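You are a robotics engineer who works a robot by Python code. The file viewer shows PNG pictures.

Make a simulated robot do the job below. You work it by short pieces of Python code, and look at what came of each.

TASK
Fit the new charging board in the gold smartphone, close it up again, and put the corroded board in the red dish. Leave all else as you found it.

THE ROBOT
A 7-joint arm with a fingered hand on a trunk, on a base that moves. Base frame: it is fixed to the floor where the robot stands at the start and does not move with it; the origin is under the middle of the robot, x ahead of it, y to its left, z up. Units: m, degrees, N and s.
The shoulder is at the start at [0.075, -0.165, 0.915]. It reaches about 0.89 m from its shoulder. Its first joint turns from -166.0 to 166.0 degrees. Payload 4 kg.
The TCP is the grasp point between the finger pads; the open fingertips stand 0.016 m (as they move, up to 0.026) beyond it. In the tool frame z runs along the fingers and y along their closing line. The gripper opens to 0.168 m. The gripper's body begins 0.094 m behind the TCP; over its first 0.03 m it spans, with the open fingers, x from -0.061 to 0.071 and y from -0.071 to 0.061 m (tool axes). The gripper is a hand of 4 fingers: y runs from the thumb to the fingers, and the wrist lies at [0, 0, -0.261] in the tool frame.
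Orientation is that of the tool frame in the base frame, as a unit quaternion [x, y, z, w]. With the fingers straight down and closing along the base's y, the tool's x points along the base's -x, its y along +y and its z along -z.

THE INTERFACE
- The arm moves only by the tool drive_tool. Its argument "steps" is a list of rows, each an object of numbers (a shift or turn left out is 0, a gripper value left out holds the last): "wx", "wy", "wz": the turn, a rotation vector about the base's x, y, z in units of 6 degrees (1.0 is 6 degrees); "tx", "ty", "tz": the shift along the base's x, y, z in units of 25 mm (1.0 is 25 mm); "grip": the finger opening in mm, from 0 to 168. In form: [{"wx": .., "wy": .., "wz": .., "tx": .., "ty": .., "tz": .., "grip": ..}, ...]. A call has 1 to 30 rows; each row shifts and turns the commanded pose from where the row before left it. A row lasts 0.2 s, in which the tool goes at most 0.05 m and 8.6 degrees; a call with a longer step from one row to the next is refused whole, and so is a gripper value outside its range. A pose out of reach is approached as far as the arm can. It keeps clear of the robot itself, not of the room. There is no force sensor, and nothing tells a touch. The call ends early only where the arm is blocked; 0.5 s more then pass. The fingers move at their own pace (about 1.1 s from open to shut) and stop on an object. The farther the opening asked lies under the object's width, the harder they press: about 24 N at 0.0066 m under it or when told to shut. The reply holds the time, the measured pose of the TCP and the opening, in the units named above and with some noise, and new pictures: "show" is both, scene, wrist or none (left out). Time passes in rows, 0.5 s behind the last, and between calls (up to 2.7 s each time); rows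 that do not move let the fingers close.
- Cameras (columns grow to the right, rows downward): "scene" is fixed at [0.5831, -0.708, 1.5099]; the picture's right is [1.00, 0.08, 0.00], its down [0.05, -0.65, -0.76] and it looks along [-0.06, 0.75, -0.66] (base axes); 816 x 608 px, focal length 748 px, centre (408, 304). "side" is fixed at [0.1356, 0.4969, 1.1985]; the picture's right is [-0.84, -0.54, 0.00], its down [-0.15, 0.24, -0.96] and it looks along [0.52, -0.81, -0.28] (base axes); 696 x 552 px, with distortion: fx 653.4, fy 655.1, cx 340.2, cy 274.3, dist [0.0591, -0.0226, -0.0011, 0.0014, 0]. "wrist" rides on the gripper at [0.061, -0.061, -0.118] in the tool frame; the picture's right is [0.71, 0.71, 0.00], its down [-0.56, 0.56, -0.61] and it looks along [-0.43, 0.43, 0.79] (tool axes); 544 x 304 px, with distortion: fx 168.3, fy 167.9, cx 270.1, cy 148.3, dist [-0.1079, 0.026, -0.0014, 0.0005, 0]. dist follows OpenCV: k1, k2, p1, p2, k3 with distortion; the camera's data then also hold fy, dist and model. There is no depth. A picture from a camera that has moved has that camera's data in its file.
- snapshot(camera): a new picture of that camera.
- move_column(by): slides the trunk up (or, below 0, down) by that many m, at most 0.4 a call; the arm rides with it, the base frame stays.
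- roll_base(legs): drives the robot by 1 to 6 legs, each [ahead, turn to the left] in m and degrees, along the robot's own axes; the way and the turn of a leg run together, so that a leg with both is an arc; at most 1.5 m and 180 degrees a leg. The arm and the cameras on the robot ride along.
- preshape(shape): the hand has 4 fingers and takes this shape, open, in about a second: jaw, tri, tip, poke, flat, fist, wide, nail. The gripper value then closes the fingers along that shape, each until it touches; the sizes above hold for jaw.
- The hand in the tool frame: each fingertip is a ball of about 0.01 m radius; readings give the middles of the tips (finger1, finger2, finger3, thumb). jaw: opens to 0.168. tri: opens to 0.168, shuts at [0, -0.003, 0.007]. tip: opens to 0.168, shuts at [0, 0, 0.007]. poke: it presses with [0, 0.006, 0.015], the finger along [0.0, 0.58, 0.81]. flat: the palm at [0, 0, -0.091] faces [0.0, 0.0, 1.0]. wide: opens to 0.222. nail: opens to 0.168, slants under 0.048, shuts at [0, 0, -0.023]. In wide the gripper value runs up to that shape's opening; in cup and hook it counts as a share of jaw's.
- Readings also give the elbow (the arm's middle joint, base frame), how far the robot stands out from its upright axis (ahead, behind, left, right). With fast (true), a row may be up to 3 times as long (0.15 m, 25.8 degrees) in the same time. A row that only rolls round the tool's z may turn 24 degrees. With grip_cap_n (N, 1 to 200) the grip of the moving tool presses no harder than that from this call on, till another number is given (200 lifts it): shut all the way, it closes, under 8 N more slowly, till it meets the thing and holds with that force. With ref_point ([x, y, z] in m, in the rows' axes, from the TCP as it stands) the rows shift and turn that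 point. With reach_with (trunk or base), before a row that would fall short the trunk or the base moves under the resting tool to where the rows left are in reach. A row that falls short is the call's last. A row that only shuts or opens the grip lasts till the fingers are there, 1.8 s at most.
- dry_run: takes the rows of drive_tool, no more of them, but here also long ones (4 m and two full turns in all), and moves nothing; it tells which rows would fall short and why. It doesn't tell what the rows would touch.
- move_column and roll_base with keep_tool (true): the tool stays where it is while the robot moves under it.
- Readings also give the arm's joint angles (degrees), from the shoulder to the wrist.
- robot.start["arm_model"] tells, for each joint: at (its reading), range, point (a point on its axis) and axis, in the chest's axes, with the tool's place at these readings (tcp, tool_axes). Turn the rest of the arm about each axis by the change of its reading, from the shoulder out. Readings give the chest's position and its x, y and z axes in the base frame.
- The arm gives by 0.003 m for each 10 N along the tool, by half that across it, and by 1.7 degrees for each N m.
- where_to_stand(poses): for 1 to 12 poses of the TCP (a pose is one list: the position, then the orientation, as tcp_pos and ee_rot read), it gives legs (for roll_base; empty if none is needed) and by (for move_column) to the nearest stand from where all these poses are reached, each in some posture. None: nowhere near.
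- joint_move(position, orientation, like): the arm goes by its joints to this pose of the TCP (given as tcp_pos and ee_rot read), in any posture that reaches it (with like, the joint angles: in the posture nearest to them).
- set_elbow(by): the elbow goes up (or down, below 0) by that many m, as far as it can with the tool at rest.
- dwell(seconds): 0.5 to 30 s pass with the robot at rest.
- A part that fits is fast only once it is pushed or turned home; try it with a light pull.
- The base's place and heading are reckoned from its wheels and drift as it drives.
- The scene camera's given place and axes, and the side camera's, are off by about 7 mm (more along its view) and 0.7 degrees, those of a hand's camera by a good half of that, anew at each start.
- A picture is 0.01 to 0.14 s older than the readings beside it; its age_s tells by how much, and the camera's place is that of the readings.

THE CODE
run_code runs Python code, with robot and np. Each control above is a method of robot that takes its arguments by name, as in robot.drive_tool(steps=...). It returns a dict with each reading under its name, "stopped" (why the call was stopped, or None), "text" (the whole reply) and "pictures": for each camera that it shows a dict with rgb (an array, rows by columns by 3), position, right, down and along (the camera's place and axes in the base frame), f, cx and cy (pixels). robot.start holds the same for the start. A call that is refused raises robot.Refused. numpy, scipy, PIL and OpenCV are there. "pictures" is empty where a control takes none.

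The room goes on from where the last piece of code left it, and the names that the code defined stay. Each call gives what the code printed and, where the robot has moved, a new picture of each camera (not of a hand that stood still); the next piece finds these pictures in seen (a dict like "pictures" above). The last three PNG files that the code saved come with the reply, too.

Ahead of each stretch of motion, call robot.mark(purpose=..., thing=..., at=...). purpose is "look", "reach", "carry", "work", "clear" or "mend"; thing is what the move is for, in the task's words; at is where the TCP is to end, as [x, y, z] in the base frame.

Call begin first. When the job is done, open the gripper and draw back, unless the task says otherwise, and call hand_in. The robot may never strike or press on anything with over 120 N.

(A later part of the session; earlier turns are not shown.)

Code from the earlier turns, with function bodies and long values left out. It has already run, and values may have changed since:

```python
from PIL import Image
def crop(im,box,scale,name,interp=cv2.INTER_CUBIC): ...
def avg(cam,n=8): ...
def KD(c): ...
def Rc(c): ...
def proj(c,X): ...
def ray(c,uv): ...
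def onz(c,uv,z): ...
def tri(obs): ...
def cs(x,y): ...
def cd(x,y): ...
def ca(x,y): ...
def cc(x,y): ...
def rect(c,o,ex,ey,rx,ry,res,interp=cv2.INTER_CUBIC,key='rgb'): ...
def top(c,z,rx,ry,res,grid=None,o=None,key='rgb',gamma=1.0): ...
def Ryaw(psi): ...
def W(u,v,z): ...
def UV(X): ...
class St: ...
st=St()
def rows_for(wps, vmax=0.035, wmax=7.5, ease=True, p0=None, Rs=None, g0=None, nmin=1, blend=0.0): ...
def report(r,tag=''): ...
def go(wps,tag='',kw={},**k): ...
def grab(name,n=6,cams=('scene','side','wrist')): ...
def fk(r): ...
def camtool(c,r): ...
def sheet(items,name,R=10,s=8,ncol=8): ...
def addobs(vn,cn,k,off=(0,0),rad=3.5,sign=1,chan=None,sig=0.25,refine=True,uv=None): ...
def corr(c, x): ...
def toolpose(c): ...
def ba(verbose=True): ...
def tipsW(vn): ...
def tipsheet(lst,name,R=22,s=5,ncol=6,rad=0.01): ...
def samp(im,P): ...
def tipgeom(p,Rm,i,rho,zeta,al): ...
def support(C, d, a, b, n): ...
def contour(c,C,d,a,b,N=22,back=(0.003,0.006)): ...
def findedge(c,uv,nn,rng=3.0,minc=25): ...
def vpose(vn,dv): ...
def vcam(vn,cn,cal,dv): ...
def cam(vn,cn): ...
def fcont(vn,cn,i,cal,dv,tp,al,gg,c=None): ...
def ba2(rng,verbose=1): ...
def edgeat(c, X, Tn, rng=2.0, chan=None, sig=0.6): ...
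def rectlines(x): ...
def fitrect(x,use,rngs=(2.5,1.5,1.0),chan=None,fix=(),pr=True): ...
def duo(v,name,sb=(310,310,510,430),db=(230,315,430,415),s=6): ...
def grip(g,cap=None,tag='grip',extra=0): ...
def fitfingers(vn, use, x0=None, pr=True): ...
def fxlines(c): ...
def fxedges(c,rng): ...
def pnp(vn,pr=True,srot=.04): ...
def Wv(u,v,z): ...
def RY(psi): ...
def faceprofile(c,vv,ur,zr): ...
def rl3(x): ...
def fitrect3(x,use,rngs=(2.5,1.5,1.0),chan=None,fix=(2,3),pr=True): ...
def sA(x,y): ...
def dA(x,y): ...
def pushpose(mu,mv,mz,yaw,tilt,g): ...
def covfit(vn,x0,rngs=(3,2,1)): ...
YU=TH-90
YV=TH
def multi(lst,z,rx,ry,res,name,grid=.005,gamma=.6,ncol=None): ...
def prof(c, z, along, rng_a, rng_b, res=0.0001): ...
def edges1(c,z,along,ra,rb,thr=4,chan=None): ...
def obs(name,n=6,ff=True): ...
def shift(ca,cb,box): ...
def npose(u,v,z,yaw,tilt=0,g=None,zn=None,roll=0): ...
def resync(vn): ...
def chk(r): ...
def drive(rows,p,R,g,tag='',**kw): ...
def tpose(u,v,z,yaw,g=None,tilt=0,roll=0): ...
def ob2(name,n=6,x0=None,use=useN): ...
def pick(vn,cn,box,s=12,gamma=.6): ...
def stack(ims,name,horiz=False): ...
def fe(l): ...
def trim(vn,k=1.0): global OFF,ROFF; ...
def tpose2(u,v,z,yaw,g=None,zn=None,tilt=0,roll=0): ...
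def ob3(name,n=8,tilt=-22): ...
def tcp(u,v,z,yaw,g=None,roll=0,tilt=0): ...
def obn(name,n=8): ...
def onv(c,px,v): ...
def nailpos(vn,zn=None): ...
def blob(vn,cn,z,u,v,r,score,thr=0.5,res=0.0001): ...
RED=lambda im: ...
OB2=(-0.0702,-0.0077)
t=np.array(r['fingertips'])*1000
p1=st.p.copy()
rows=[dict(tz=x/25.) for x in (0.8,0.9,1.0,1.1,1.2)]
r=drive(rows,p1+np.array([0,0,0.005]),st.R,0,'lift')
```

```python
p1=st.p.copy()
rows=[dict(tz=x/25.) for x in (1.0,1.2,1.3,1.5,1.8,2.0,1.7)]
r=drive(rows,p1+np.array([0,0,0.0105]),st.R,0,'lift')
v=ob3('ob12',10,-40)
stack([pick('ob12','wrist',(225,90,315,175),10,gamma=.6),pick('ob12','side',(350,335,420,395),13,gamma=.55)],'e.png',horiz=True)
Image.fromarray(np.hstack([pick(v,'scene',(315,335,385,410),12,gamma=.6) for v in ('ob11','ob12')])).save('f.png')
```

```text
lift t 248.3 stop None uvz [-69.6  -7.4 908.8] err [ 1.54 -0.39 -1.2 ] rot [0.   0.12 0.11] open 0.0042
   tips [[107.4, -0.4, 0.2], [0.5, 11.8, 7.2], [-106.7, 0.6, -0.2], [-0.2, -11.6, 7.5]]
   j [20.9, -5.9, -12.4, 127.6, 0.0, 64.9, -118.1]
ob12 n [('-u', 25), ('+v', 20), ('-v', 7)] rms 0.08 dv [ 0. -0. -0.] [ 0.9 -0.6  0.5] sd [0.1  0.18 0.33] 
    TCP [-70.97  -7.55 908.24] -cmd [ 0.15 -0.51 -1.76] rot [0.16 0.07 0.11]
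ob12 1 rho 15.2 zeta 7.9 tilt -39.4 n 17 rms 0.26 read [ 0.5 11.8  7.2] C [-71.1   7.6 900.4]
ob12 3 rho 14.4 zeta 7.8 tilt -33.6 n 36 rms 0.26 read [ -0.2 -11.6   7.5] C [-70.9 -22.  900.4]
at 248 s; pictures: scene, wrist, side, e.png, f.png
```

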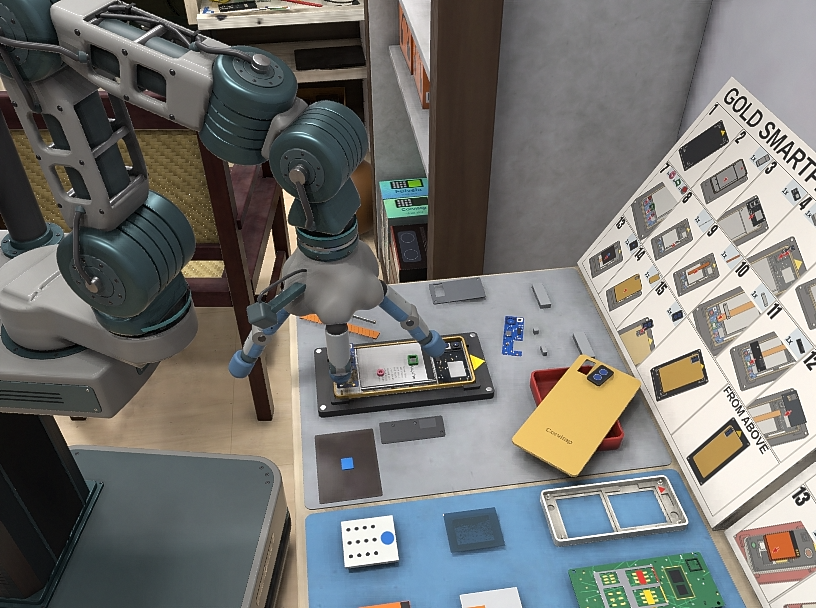

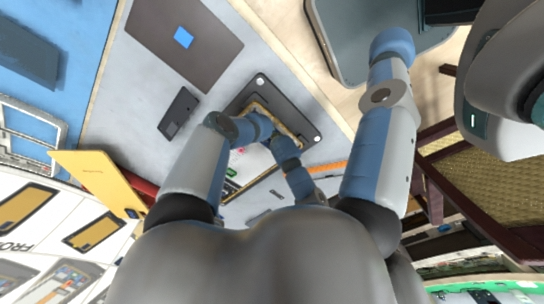

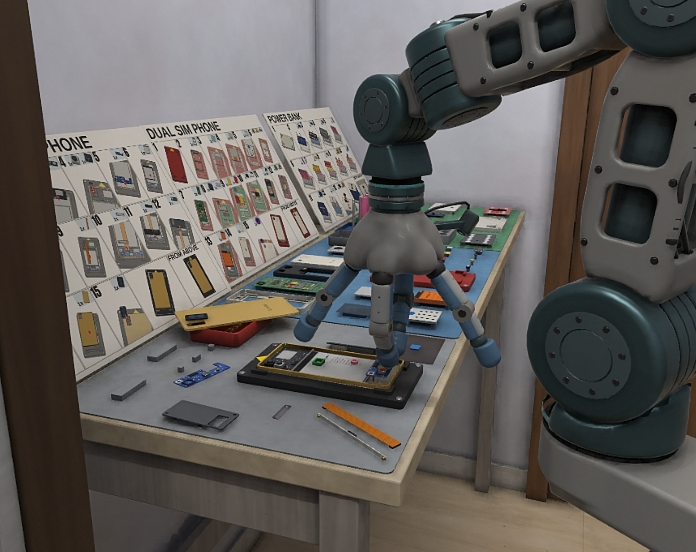

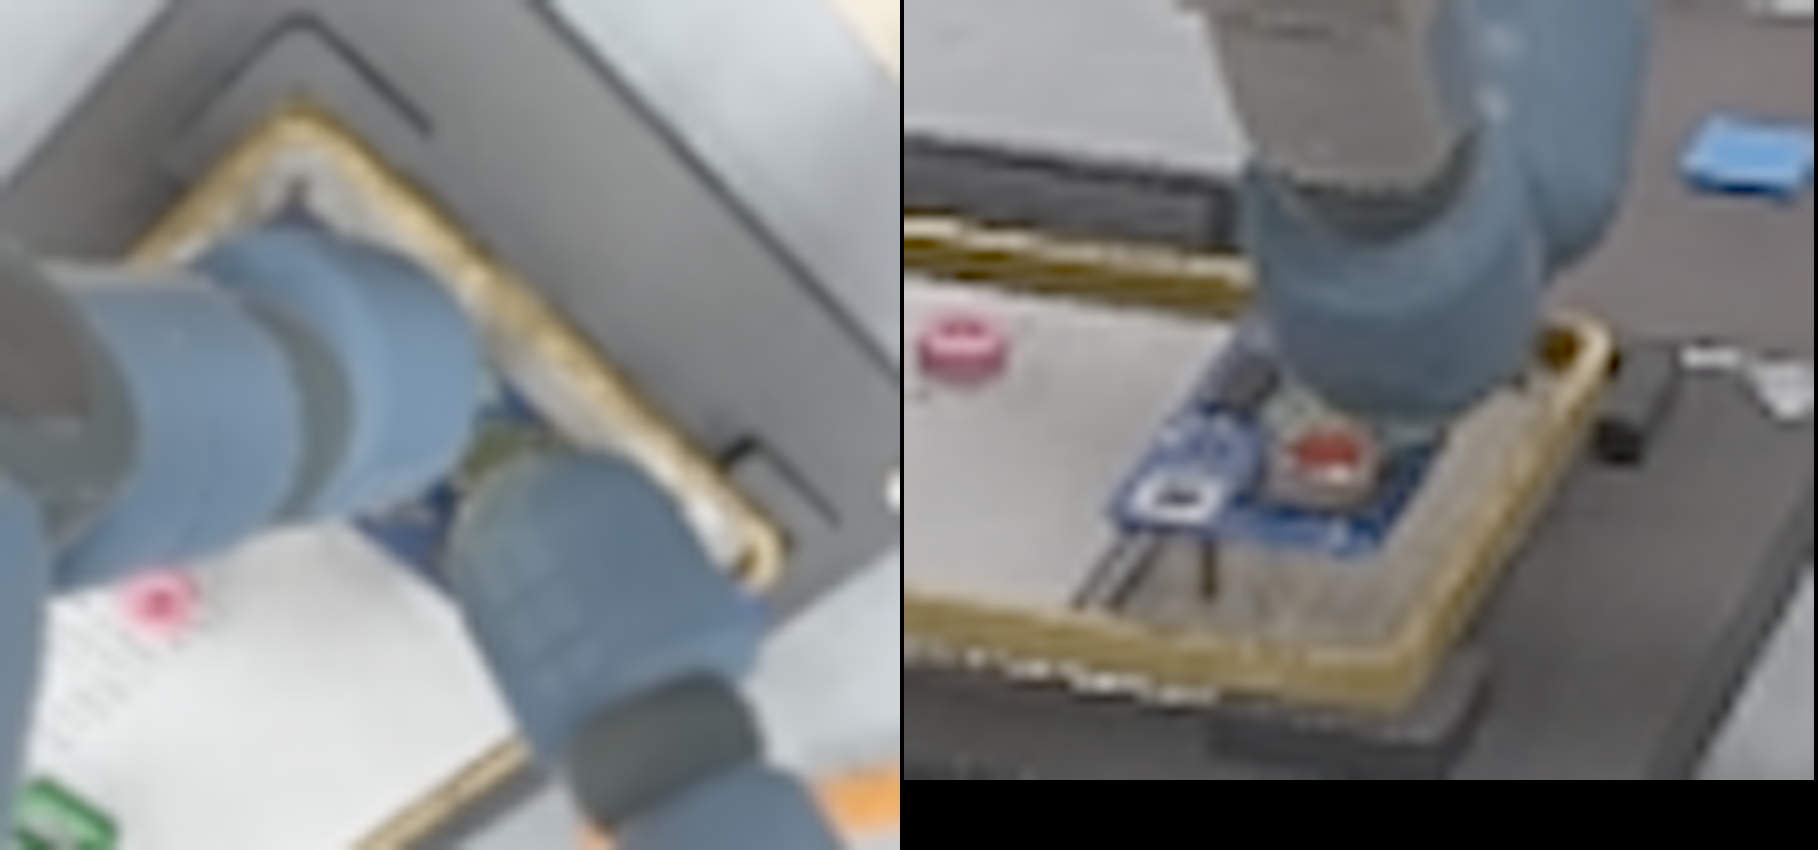

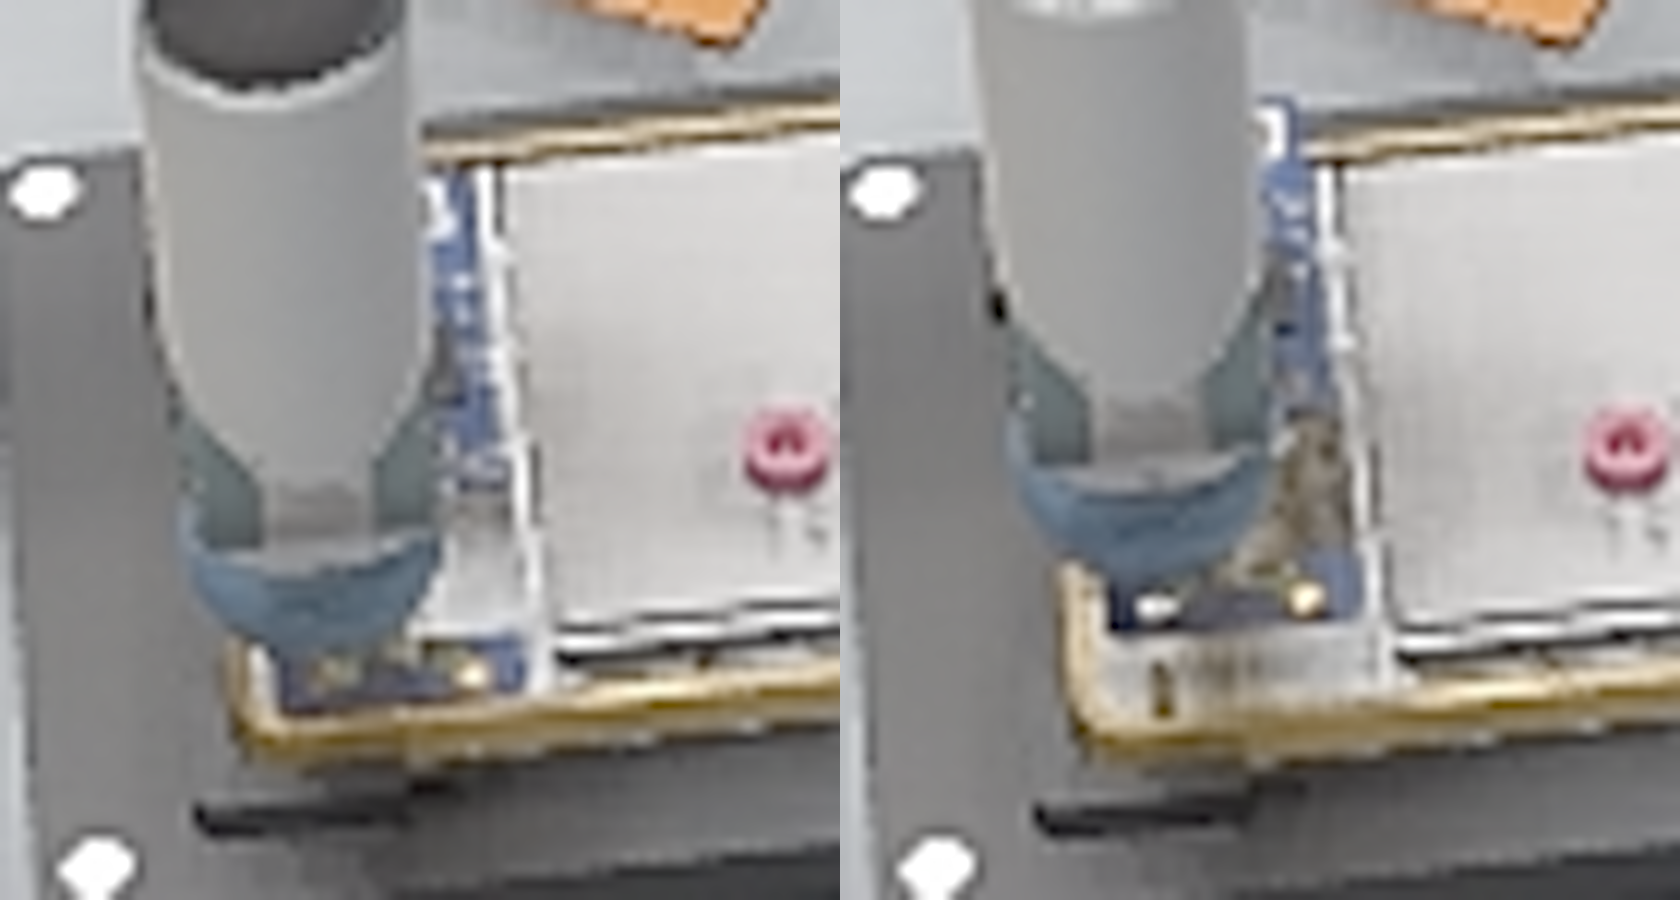

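```python
multi([('ob12','scene')],0.8825,(-0.085,0.04),(-0.042,0.05),0.0001,'d.png',gamma=.8)
GRN=lambda im: im[...,1]-(im[...,0]+im[...,2])/2
for vn,cn in (('ob12','scene'),('ob12','side'),('ob12','wrist'),('mt0','wrist')):
    print(vn,cn,blob(vn,cn,0.881,-0.026,-0.010,0.009,RED,0.35),blob(vn,cn,0.881,0.013,0.005,0.012,GRN,0.35))
```

```text
ob12 scene (array([-25.25,  -9.22]), np.float64(10.6)) (array([14.19,  5.14]), np.float64(14.6))
ob12 side (array([-25.18, -10.85]), np.float64(12.9)) (array([14.45,  4.32]), np.float64(19.2))
ob12 wrist (array([-24.7 ,  -8.99]), np.float64(9.1)) (array([13.91,  6.14]), np.float64(16.2))
mt0 wrist (array([-25.08, -10.01]), np.float64(10.7)) (array([ 8.22, -0.16]), np.float64(5.7))
at 248 s; pictures: d.png
```

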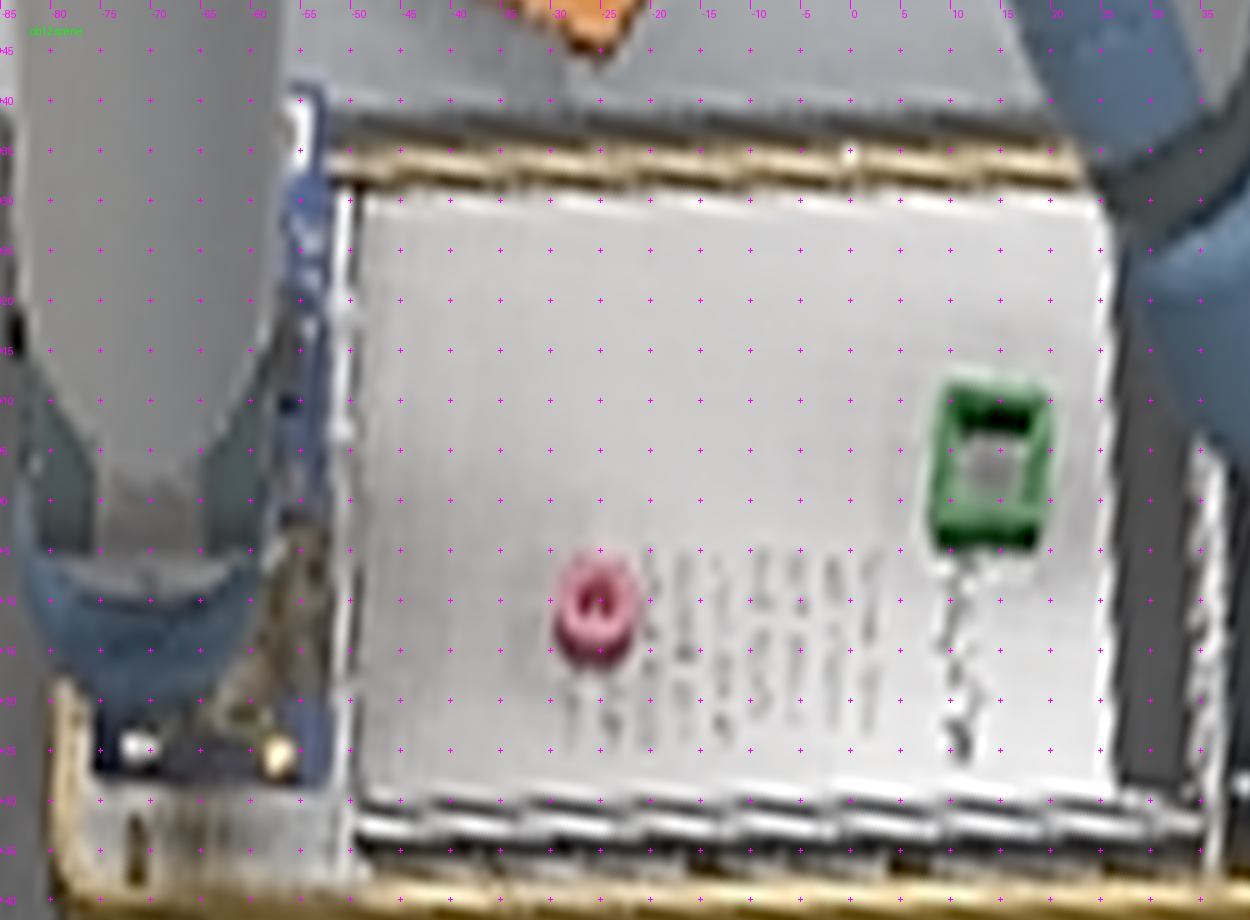

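```python
trim('ob12',0.6)
OBSET=(-0.0136,-0.0076)
go([tcp(-0.066,-0.0076,0.910,YV),tcp(-0.018,-0.0076,0.910,YV),tcp(*OBSET,0.907,YV),tcp(*OBSET,0.9035,YV)],'carry',vmax=0.012)
v=ob3('ob13',10,-40)
multi([('ob13','scene'),('ob13','wrist')],0.8845,(-0.045,0.03),(-0.042,0.042),0.0001,'d.png',gamma=.8)
multi([('ob13','scene'),('ob13','wrist'),('ob13','side')],0.8817,(-0.085,-0.045),(-0.042,0.042),0.0001,'e.png',gamma=.8)
```

```text
OFF [-0.42  0.45  1.65] [-0.16 -0.07 -0.11]
carry t 250.3 stop None uvz [-13.4  -7.4 902.6] err [ 0.62 -0.29 -2.55] rot [ 0.3  -0.15 -0.14] open 0.0042
   tips [[107.4, -0.4, 0.2], [0.5, 11.8, 7.2], [-106.7, 0.6, -0.2], [-0.2, -11.6, 7.5]]
   j [17.8, -6.0, -1.5, 117.7, -0.3, 63.5, -114.1]
ob13 n [('+u', 9), ('-u', 14), ('+v', 18), ('-v', 17)] rms 0.13 dv [-0.    0.    0.01] [ 0.  -0.9 -0.5] sd [0.09 0.1  0.18] 
    TCP [-13.58  -7.13 902.9 ] -cmd [ 0.44  0.02 -2.25] rot [ 0.25 -0.27 -0.15]
ob13 1 rho 15.3 zeta 8.0 tilt -38.4 n 24 rms 0.21 read [ 0.5 11.8  7.2] C [-13.5   8.1 894.9]
ob13 3 rho 13.8 zeta 8.3 tilt -40.4 n 34 rms 0.21 read [ -0.2 -11.6   7.5] C [-13.6 -20.9 894.6]
at 250 s; pictures: scene, wrist, side, d.png, e.png
```

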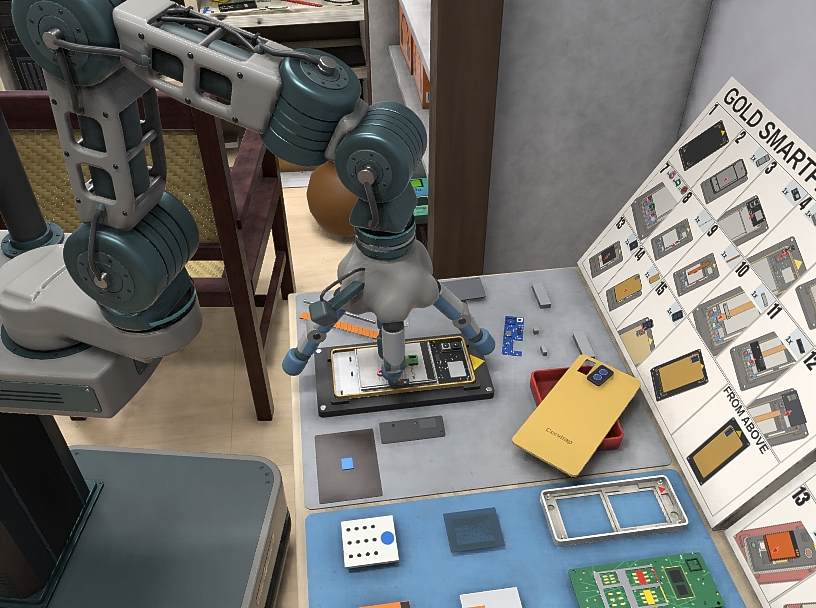

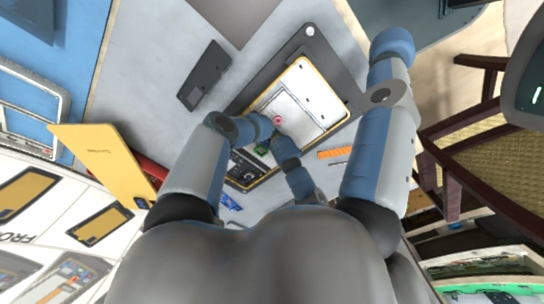

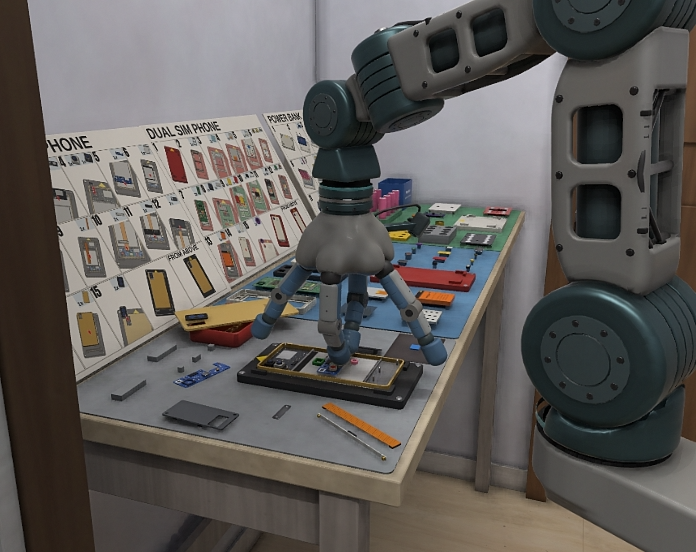

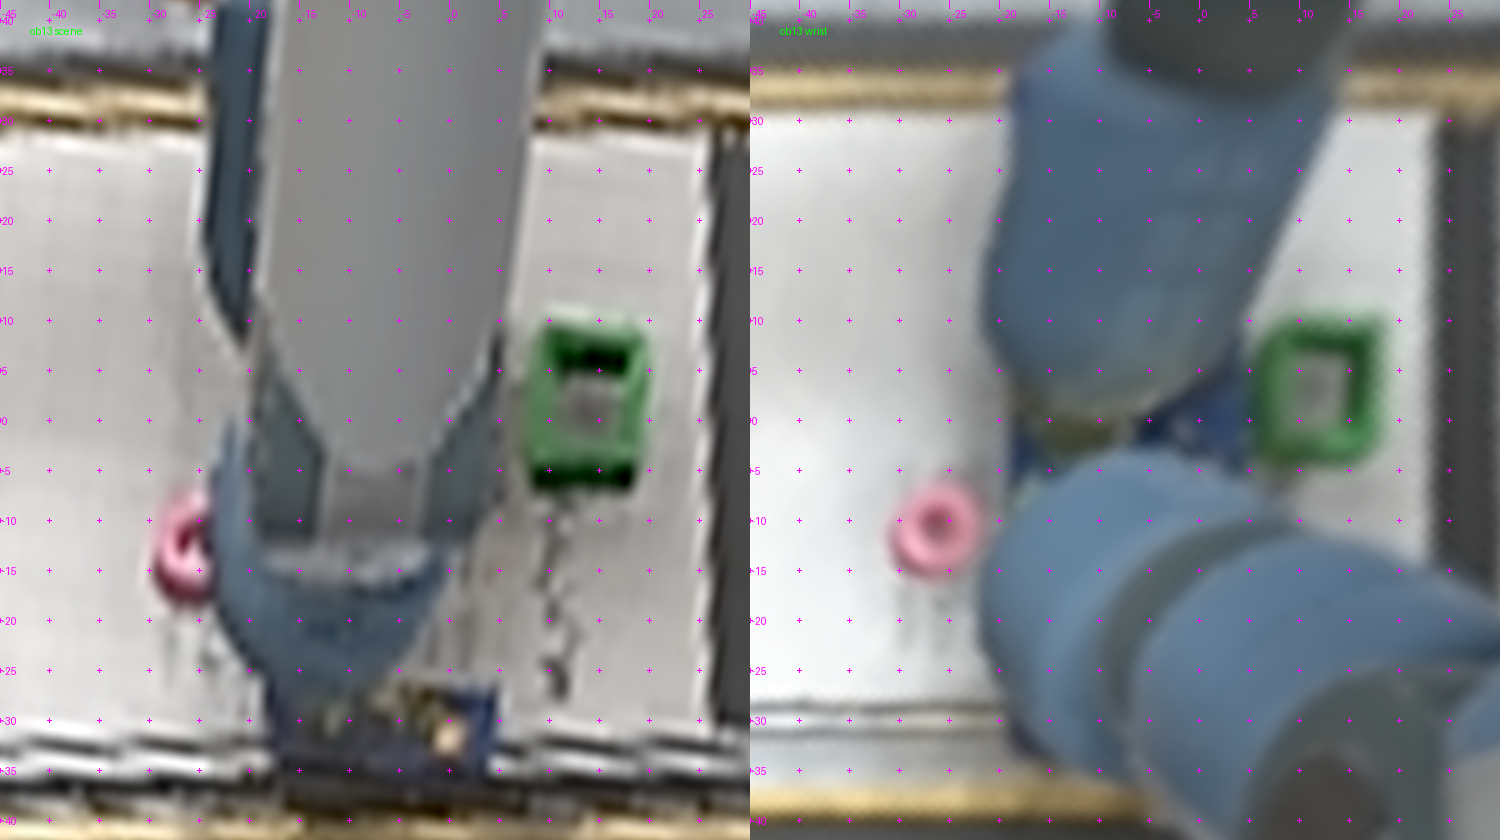

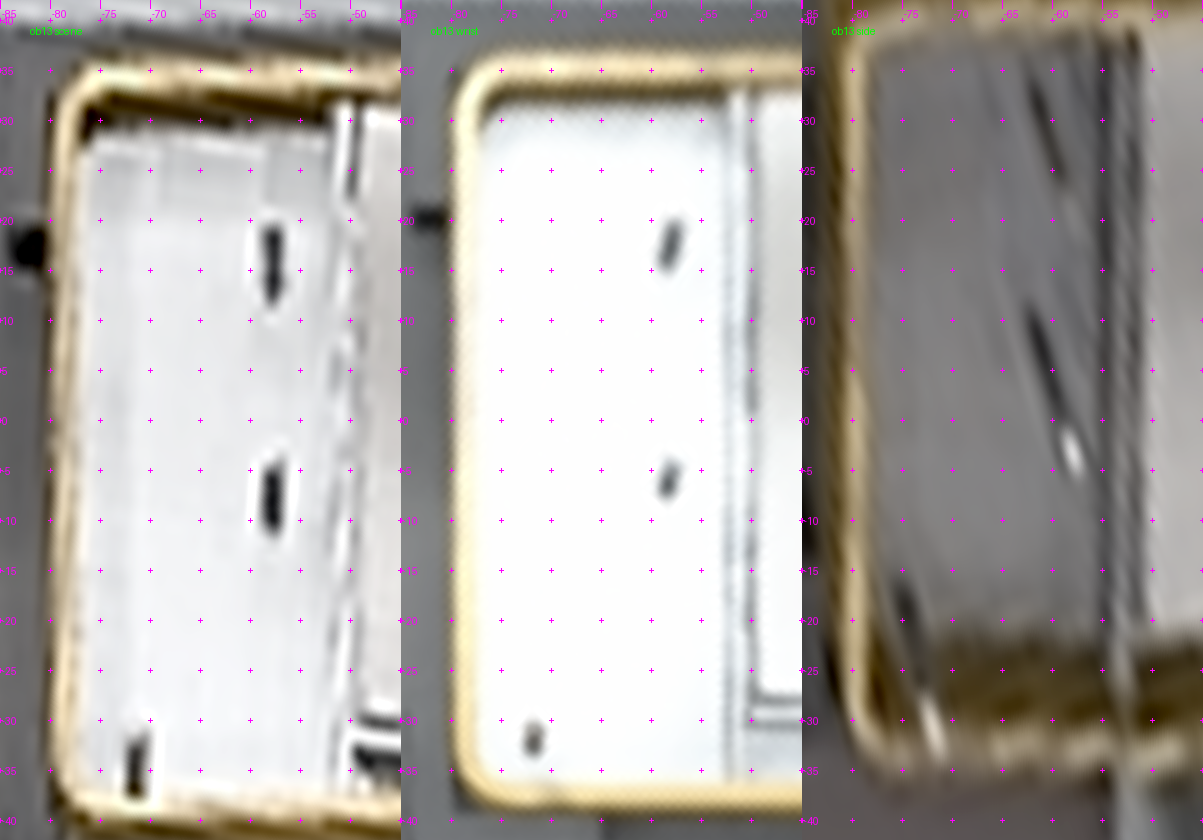

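```python
print(UV(st.p)*1000, st.g, st.R.as_quat())
print(st.last['text'] if 'text' in st.last else st.last.keys())
ims=[pick('ob13','scene',(250,150,600,420),3,0.7),pick('ob13','wrist',(0,0,544,304),2,0.7)]
stack(ims,'a.png')
```

```text
[-14.02    -7.15   905.1532] 0 [-0.1103  0.9939 -0.0015  0.0004]
t: 250.3
tcp_pos: [0.5152, -0.1116, 0.9026]
ee_rot: [-0.109, 0.994, 0.001, 0.002]
opening: 0.0042
shape: tip
fingertips: [[0.1074, -0.0004, 0.0002], [0.0005, 0.0118, 0.0072], [-0.1067, 0.0006, -0.0002], [-0.0002, -0.0116, 0.0075]]
joint angles: [17.8, -6.0, -1.5, 117.7, -0.3, 63.5, -114.1]
elbow: [0.2461, -0.0572, 1.2555]
joints allow a turn about the tool's z of: [300.0, -60.0]
trunk travel left (down, up): [-0.479, 0.111]
robot x, y, heading: [0.0033, 0.0022, 0.0]
stands out: [0.634, 0.255, 0.267, 0.267]
chest position: [0.0003, -0.0005, 0.9941]
chest axes: [[1.0, 0.0, -0.0001], [0.0, 1.0, 0.0], [0.0001, 0.0, 1.0]]
at 250 s; pictures: a.png
```

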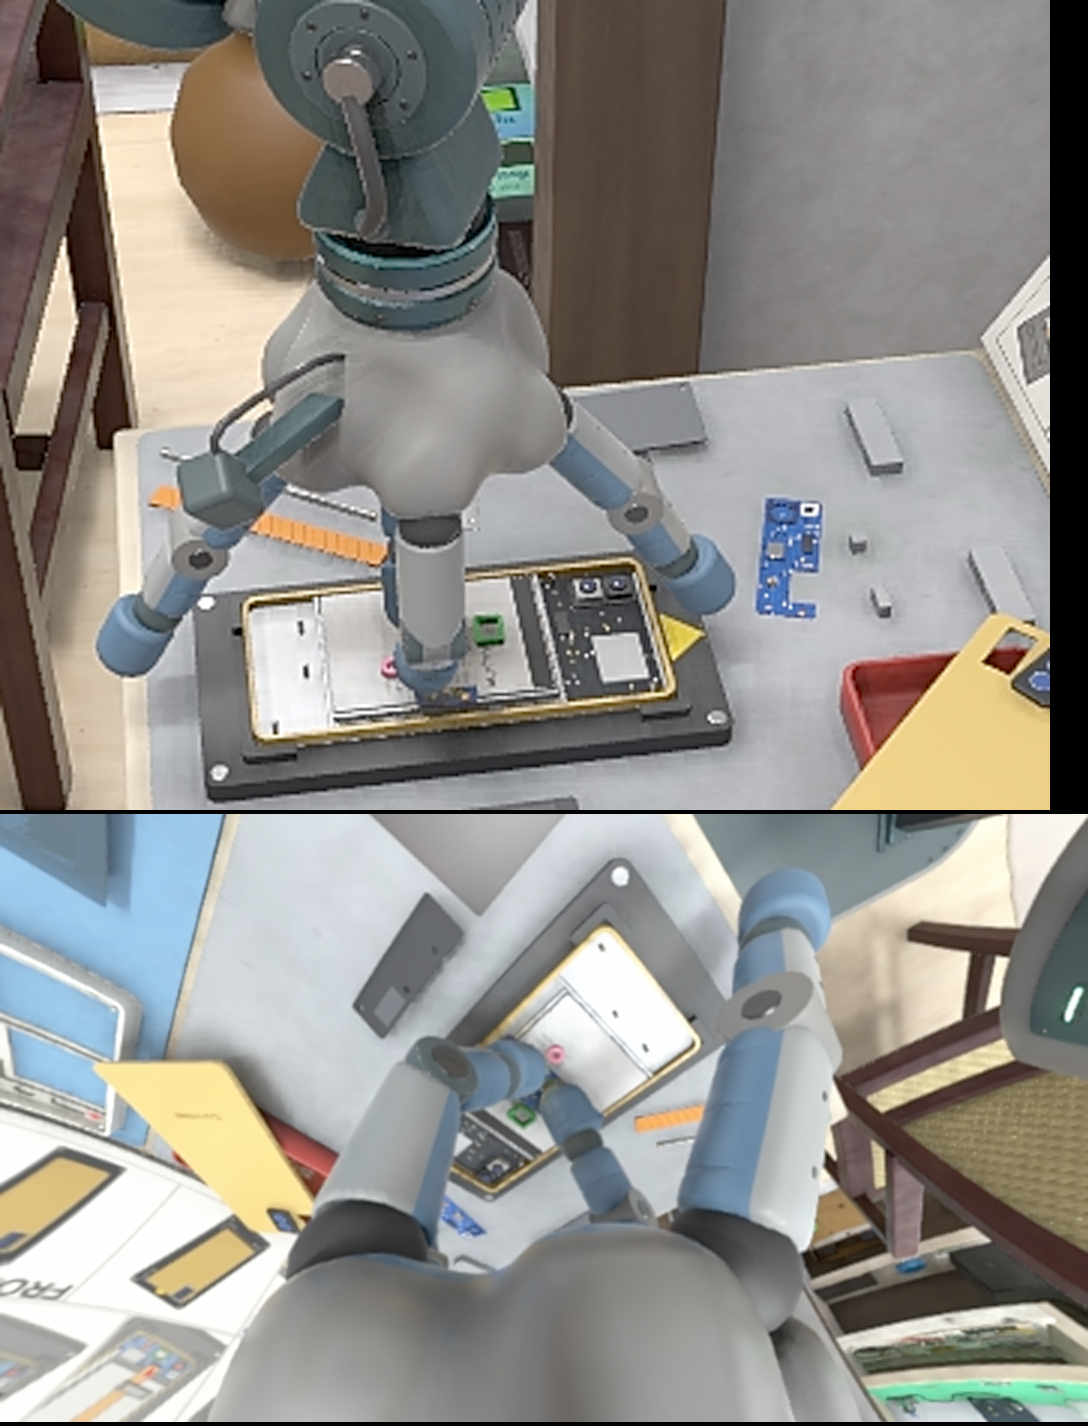

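View /workdir/runs/start0/a.png

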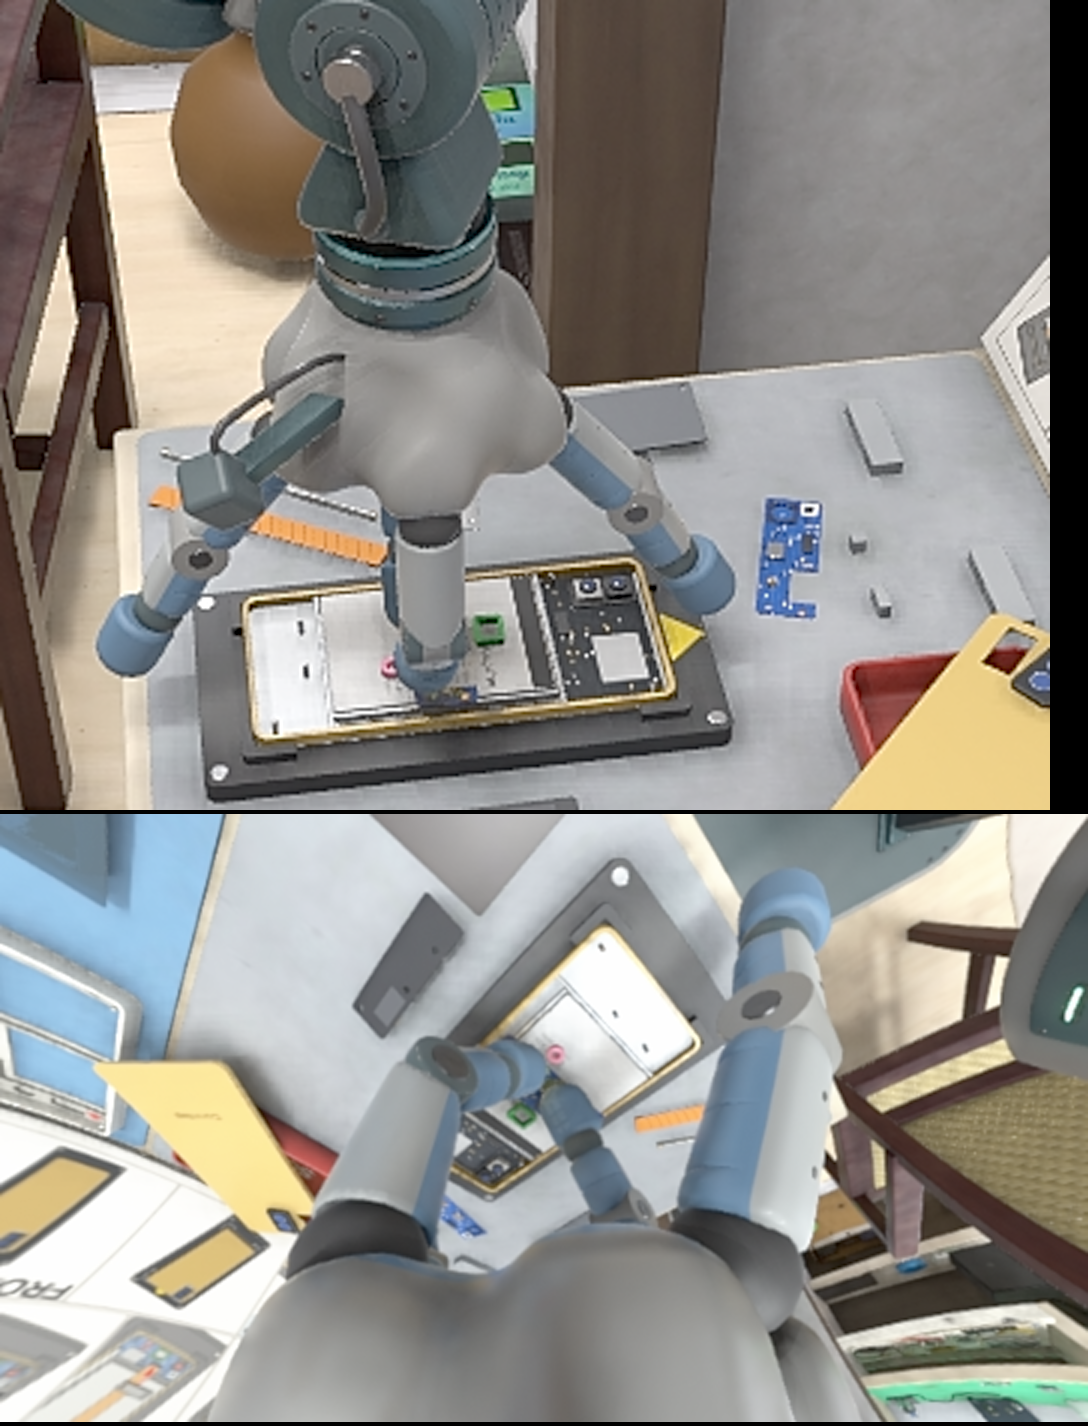

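```python
robot.mark(purpose='carry',thing='corroded board',at=list(map(float,W(-0.0136,-0.0072,0.8983))))
go([(st.p+np.array([0,0,-0.0048]),None,None)],'ob down',vmax=0.003)
ob3('ob14',tilt=-40)
multi([('ob13','scene'),('ob14','scene'),('ob13','side'),('ob14','side')],0.880,(-0.04,0.03),(-0.045,0.045),0.00012,'a.png',ncol=2)
```

```text
ob down t 251.5 stop None uvz [-13.6  -6.7 898.7] err [ 0.38  0.48 -1.65] rot [ 0.21 -0.39 -0.03] open 0.0042
   tips [[107.4, -0.4, 0.2], [0.5, 11.8, 7.2], [-106.7, 0.6, -0.2], [-0.2, -11.6, 7.5]]
   j [17.8, -6.1, -1.4, 118.4, -0.3, 62.6, -114.1]
ob14 n [('+u', 9), ('-u', 13), ('+v', 18), ('-v', 15)] rms 0.11 dv [-0. -0.  0.] [ 0.6 -1.2  0. ] sd [0.09 0.1  0.18] 
    TCP [-14.09  -7.33 898.97] -cmd [-0.07 -0.18 -1.38] rot [ 0.28 -0.31 -0.12]
ob14 1 rho 15.1 zeta 8.1 tilt -38.4 n 22 rms 0.10 read [ 0.5 11.8  7.2] C [-14.    7.7 890.9]
ob14 3 rho 13.8 zeta 8.1 tilt -39.5 n 36 rms 0.37 read [ -0.2 -11.6   7.5] C [-14.1 -21.2 890.8]
at 252 s; pictures: scene, wrist, side, a.png
```

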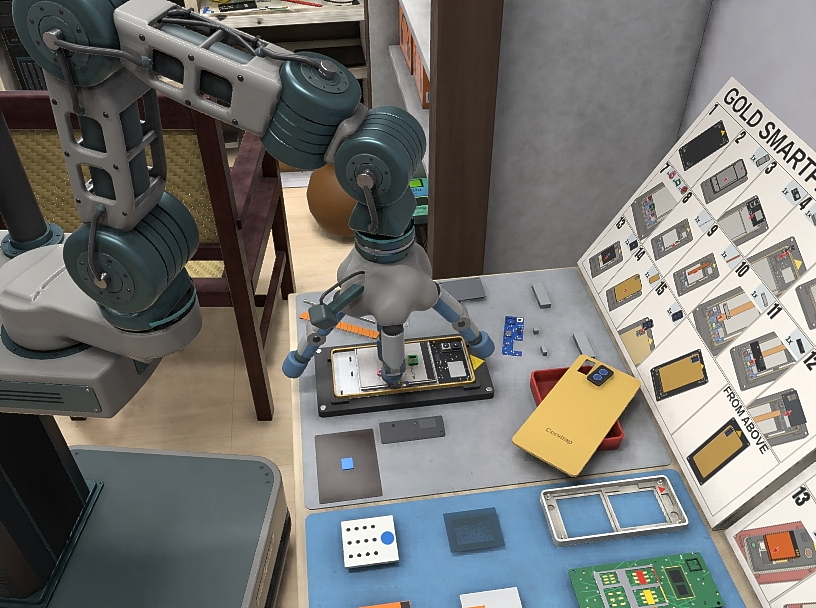

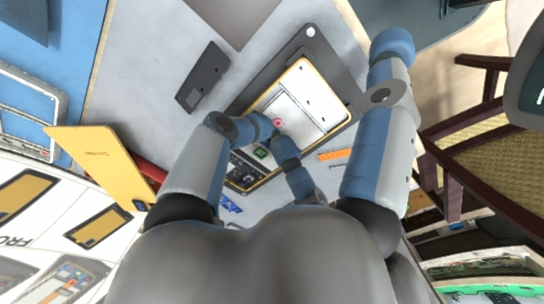

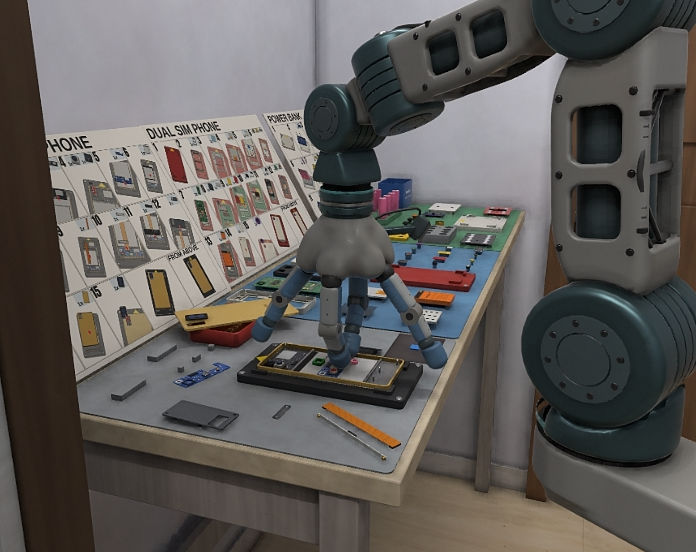

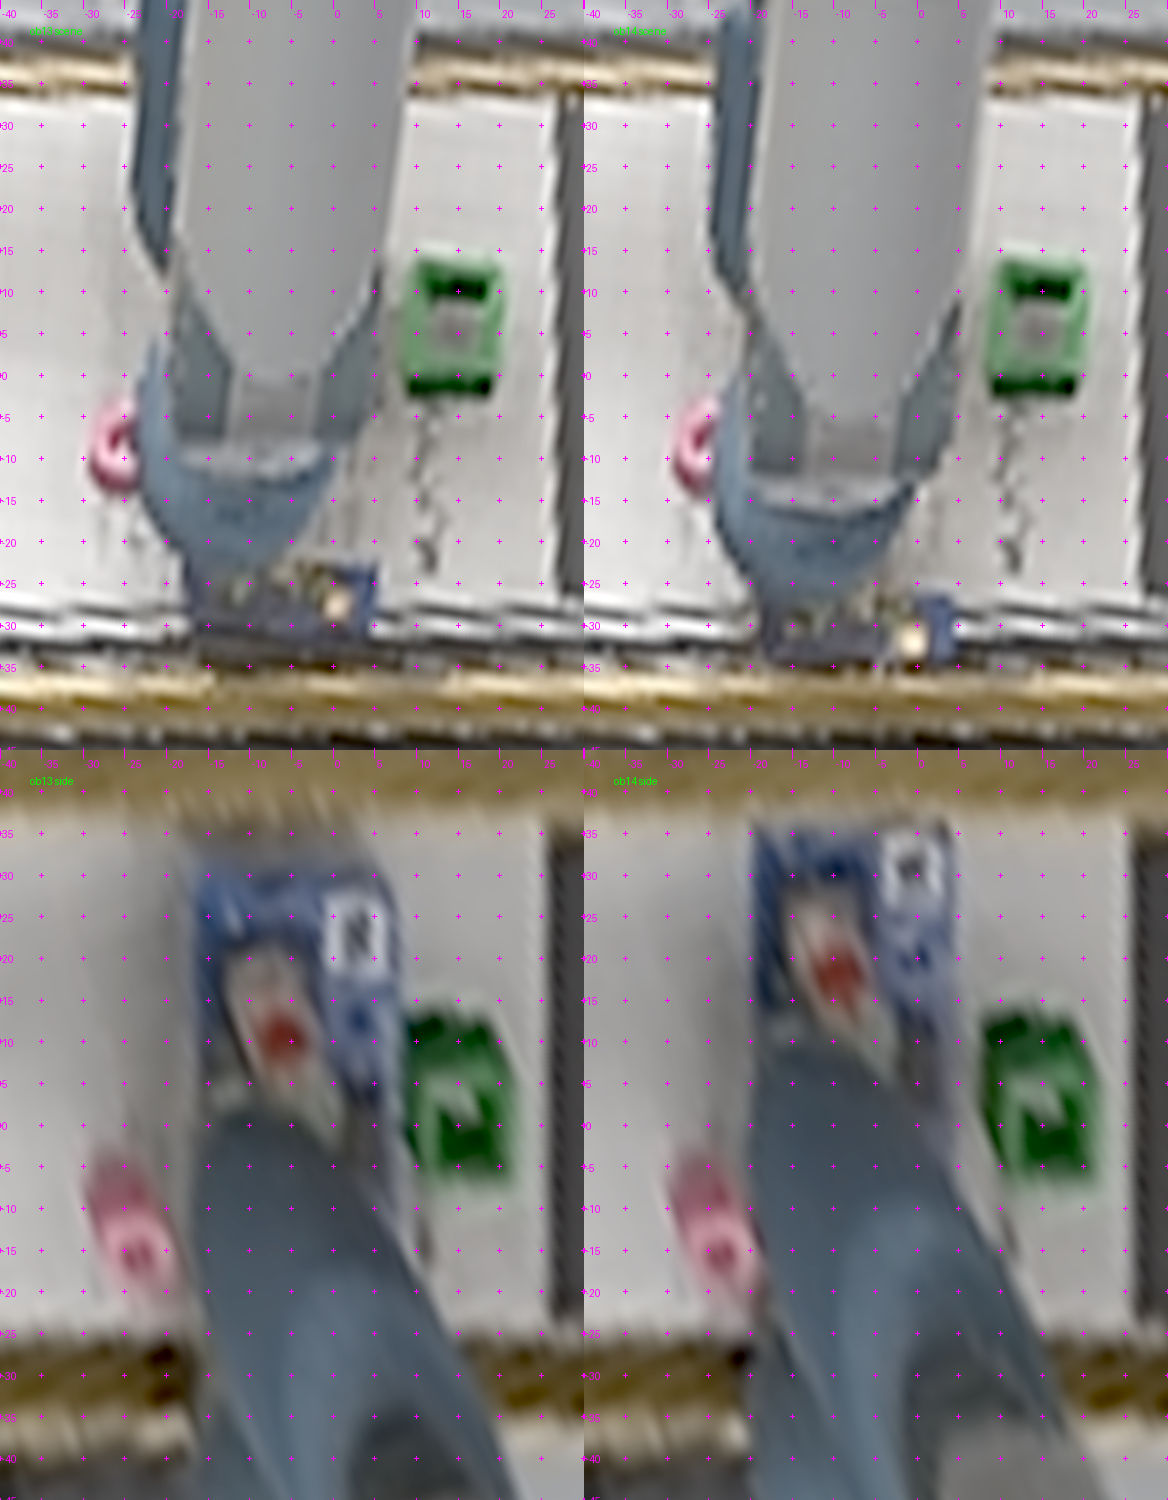

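```python
grab('ob14',16); pnp('ob14')
multi([('ob14','scene'),('ob14','side')],0.8628,(0.110,0.190),(0.0,0.095),0.0001,'a.png')
multi([('cx0b','wrist'),('ob8','scene'),('ob8','side')],0.8756,(-0.085,-0.045),(-0.042,0.042),0.0001,'b.png')
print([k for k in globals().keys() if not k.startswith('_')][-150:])
```

```text
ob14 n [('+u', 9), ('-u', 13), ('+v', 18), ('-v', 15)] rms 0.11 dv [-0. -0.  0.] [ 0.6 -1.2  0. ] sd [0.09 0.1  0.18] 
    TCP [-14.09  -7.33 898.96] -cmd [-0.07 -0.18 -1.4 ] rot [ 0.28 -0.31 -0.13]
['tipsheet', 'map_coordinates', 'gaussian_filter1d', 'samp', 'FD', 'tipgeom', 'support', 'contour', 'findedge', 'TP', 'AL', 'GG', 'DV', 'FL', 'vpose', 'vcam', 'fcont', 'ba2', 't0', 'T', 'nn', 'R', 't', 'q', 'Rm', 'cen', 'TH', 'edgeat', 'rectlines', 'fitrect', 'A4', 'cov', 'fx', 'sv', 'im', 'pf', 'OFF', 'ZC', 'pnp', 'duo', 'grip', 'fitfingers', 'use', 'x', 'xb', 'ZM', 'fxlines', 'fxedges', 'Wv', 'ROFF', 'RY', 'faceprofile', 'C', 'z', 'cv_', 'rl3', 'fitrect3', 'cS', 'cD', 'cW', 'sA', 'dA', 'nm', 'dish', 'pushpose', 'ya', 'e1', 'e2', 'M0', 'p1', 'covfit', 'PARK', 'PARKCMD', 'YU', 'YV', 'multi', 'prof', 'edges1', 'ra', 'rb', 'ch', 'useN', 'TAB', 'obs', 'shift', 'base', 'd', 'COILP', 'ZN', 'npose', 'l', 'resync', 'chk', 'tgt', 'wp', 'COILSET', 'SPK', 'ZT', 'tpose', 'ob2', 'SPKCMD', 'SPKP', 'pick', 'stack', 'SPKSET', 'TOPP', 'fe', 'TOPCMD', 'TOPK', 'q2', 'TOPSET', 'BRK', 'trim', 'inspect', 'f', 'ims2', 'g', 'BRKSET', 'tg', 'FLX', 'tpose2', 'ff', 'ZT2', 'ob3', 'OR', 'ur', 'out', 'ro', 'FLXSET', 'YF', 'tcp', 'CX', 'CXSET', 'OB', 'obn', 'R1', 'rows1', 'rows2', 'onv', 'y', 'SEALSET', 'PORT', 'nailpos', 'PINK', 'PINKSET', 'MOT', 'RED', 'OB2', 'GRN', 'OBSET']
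at 252 s; pictures: a.png, b.png
```

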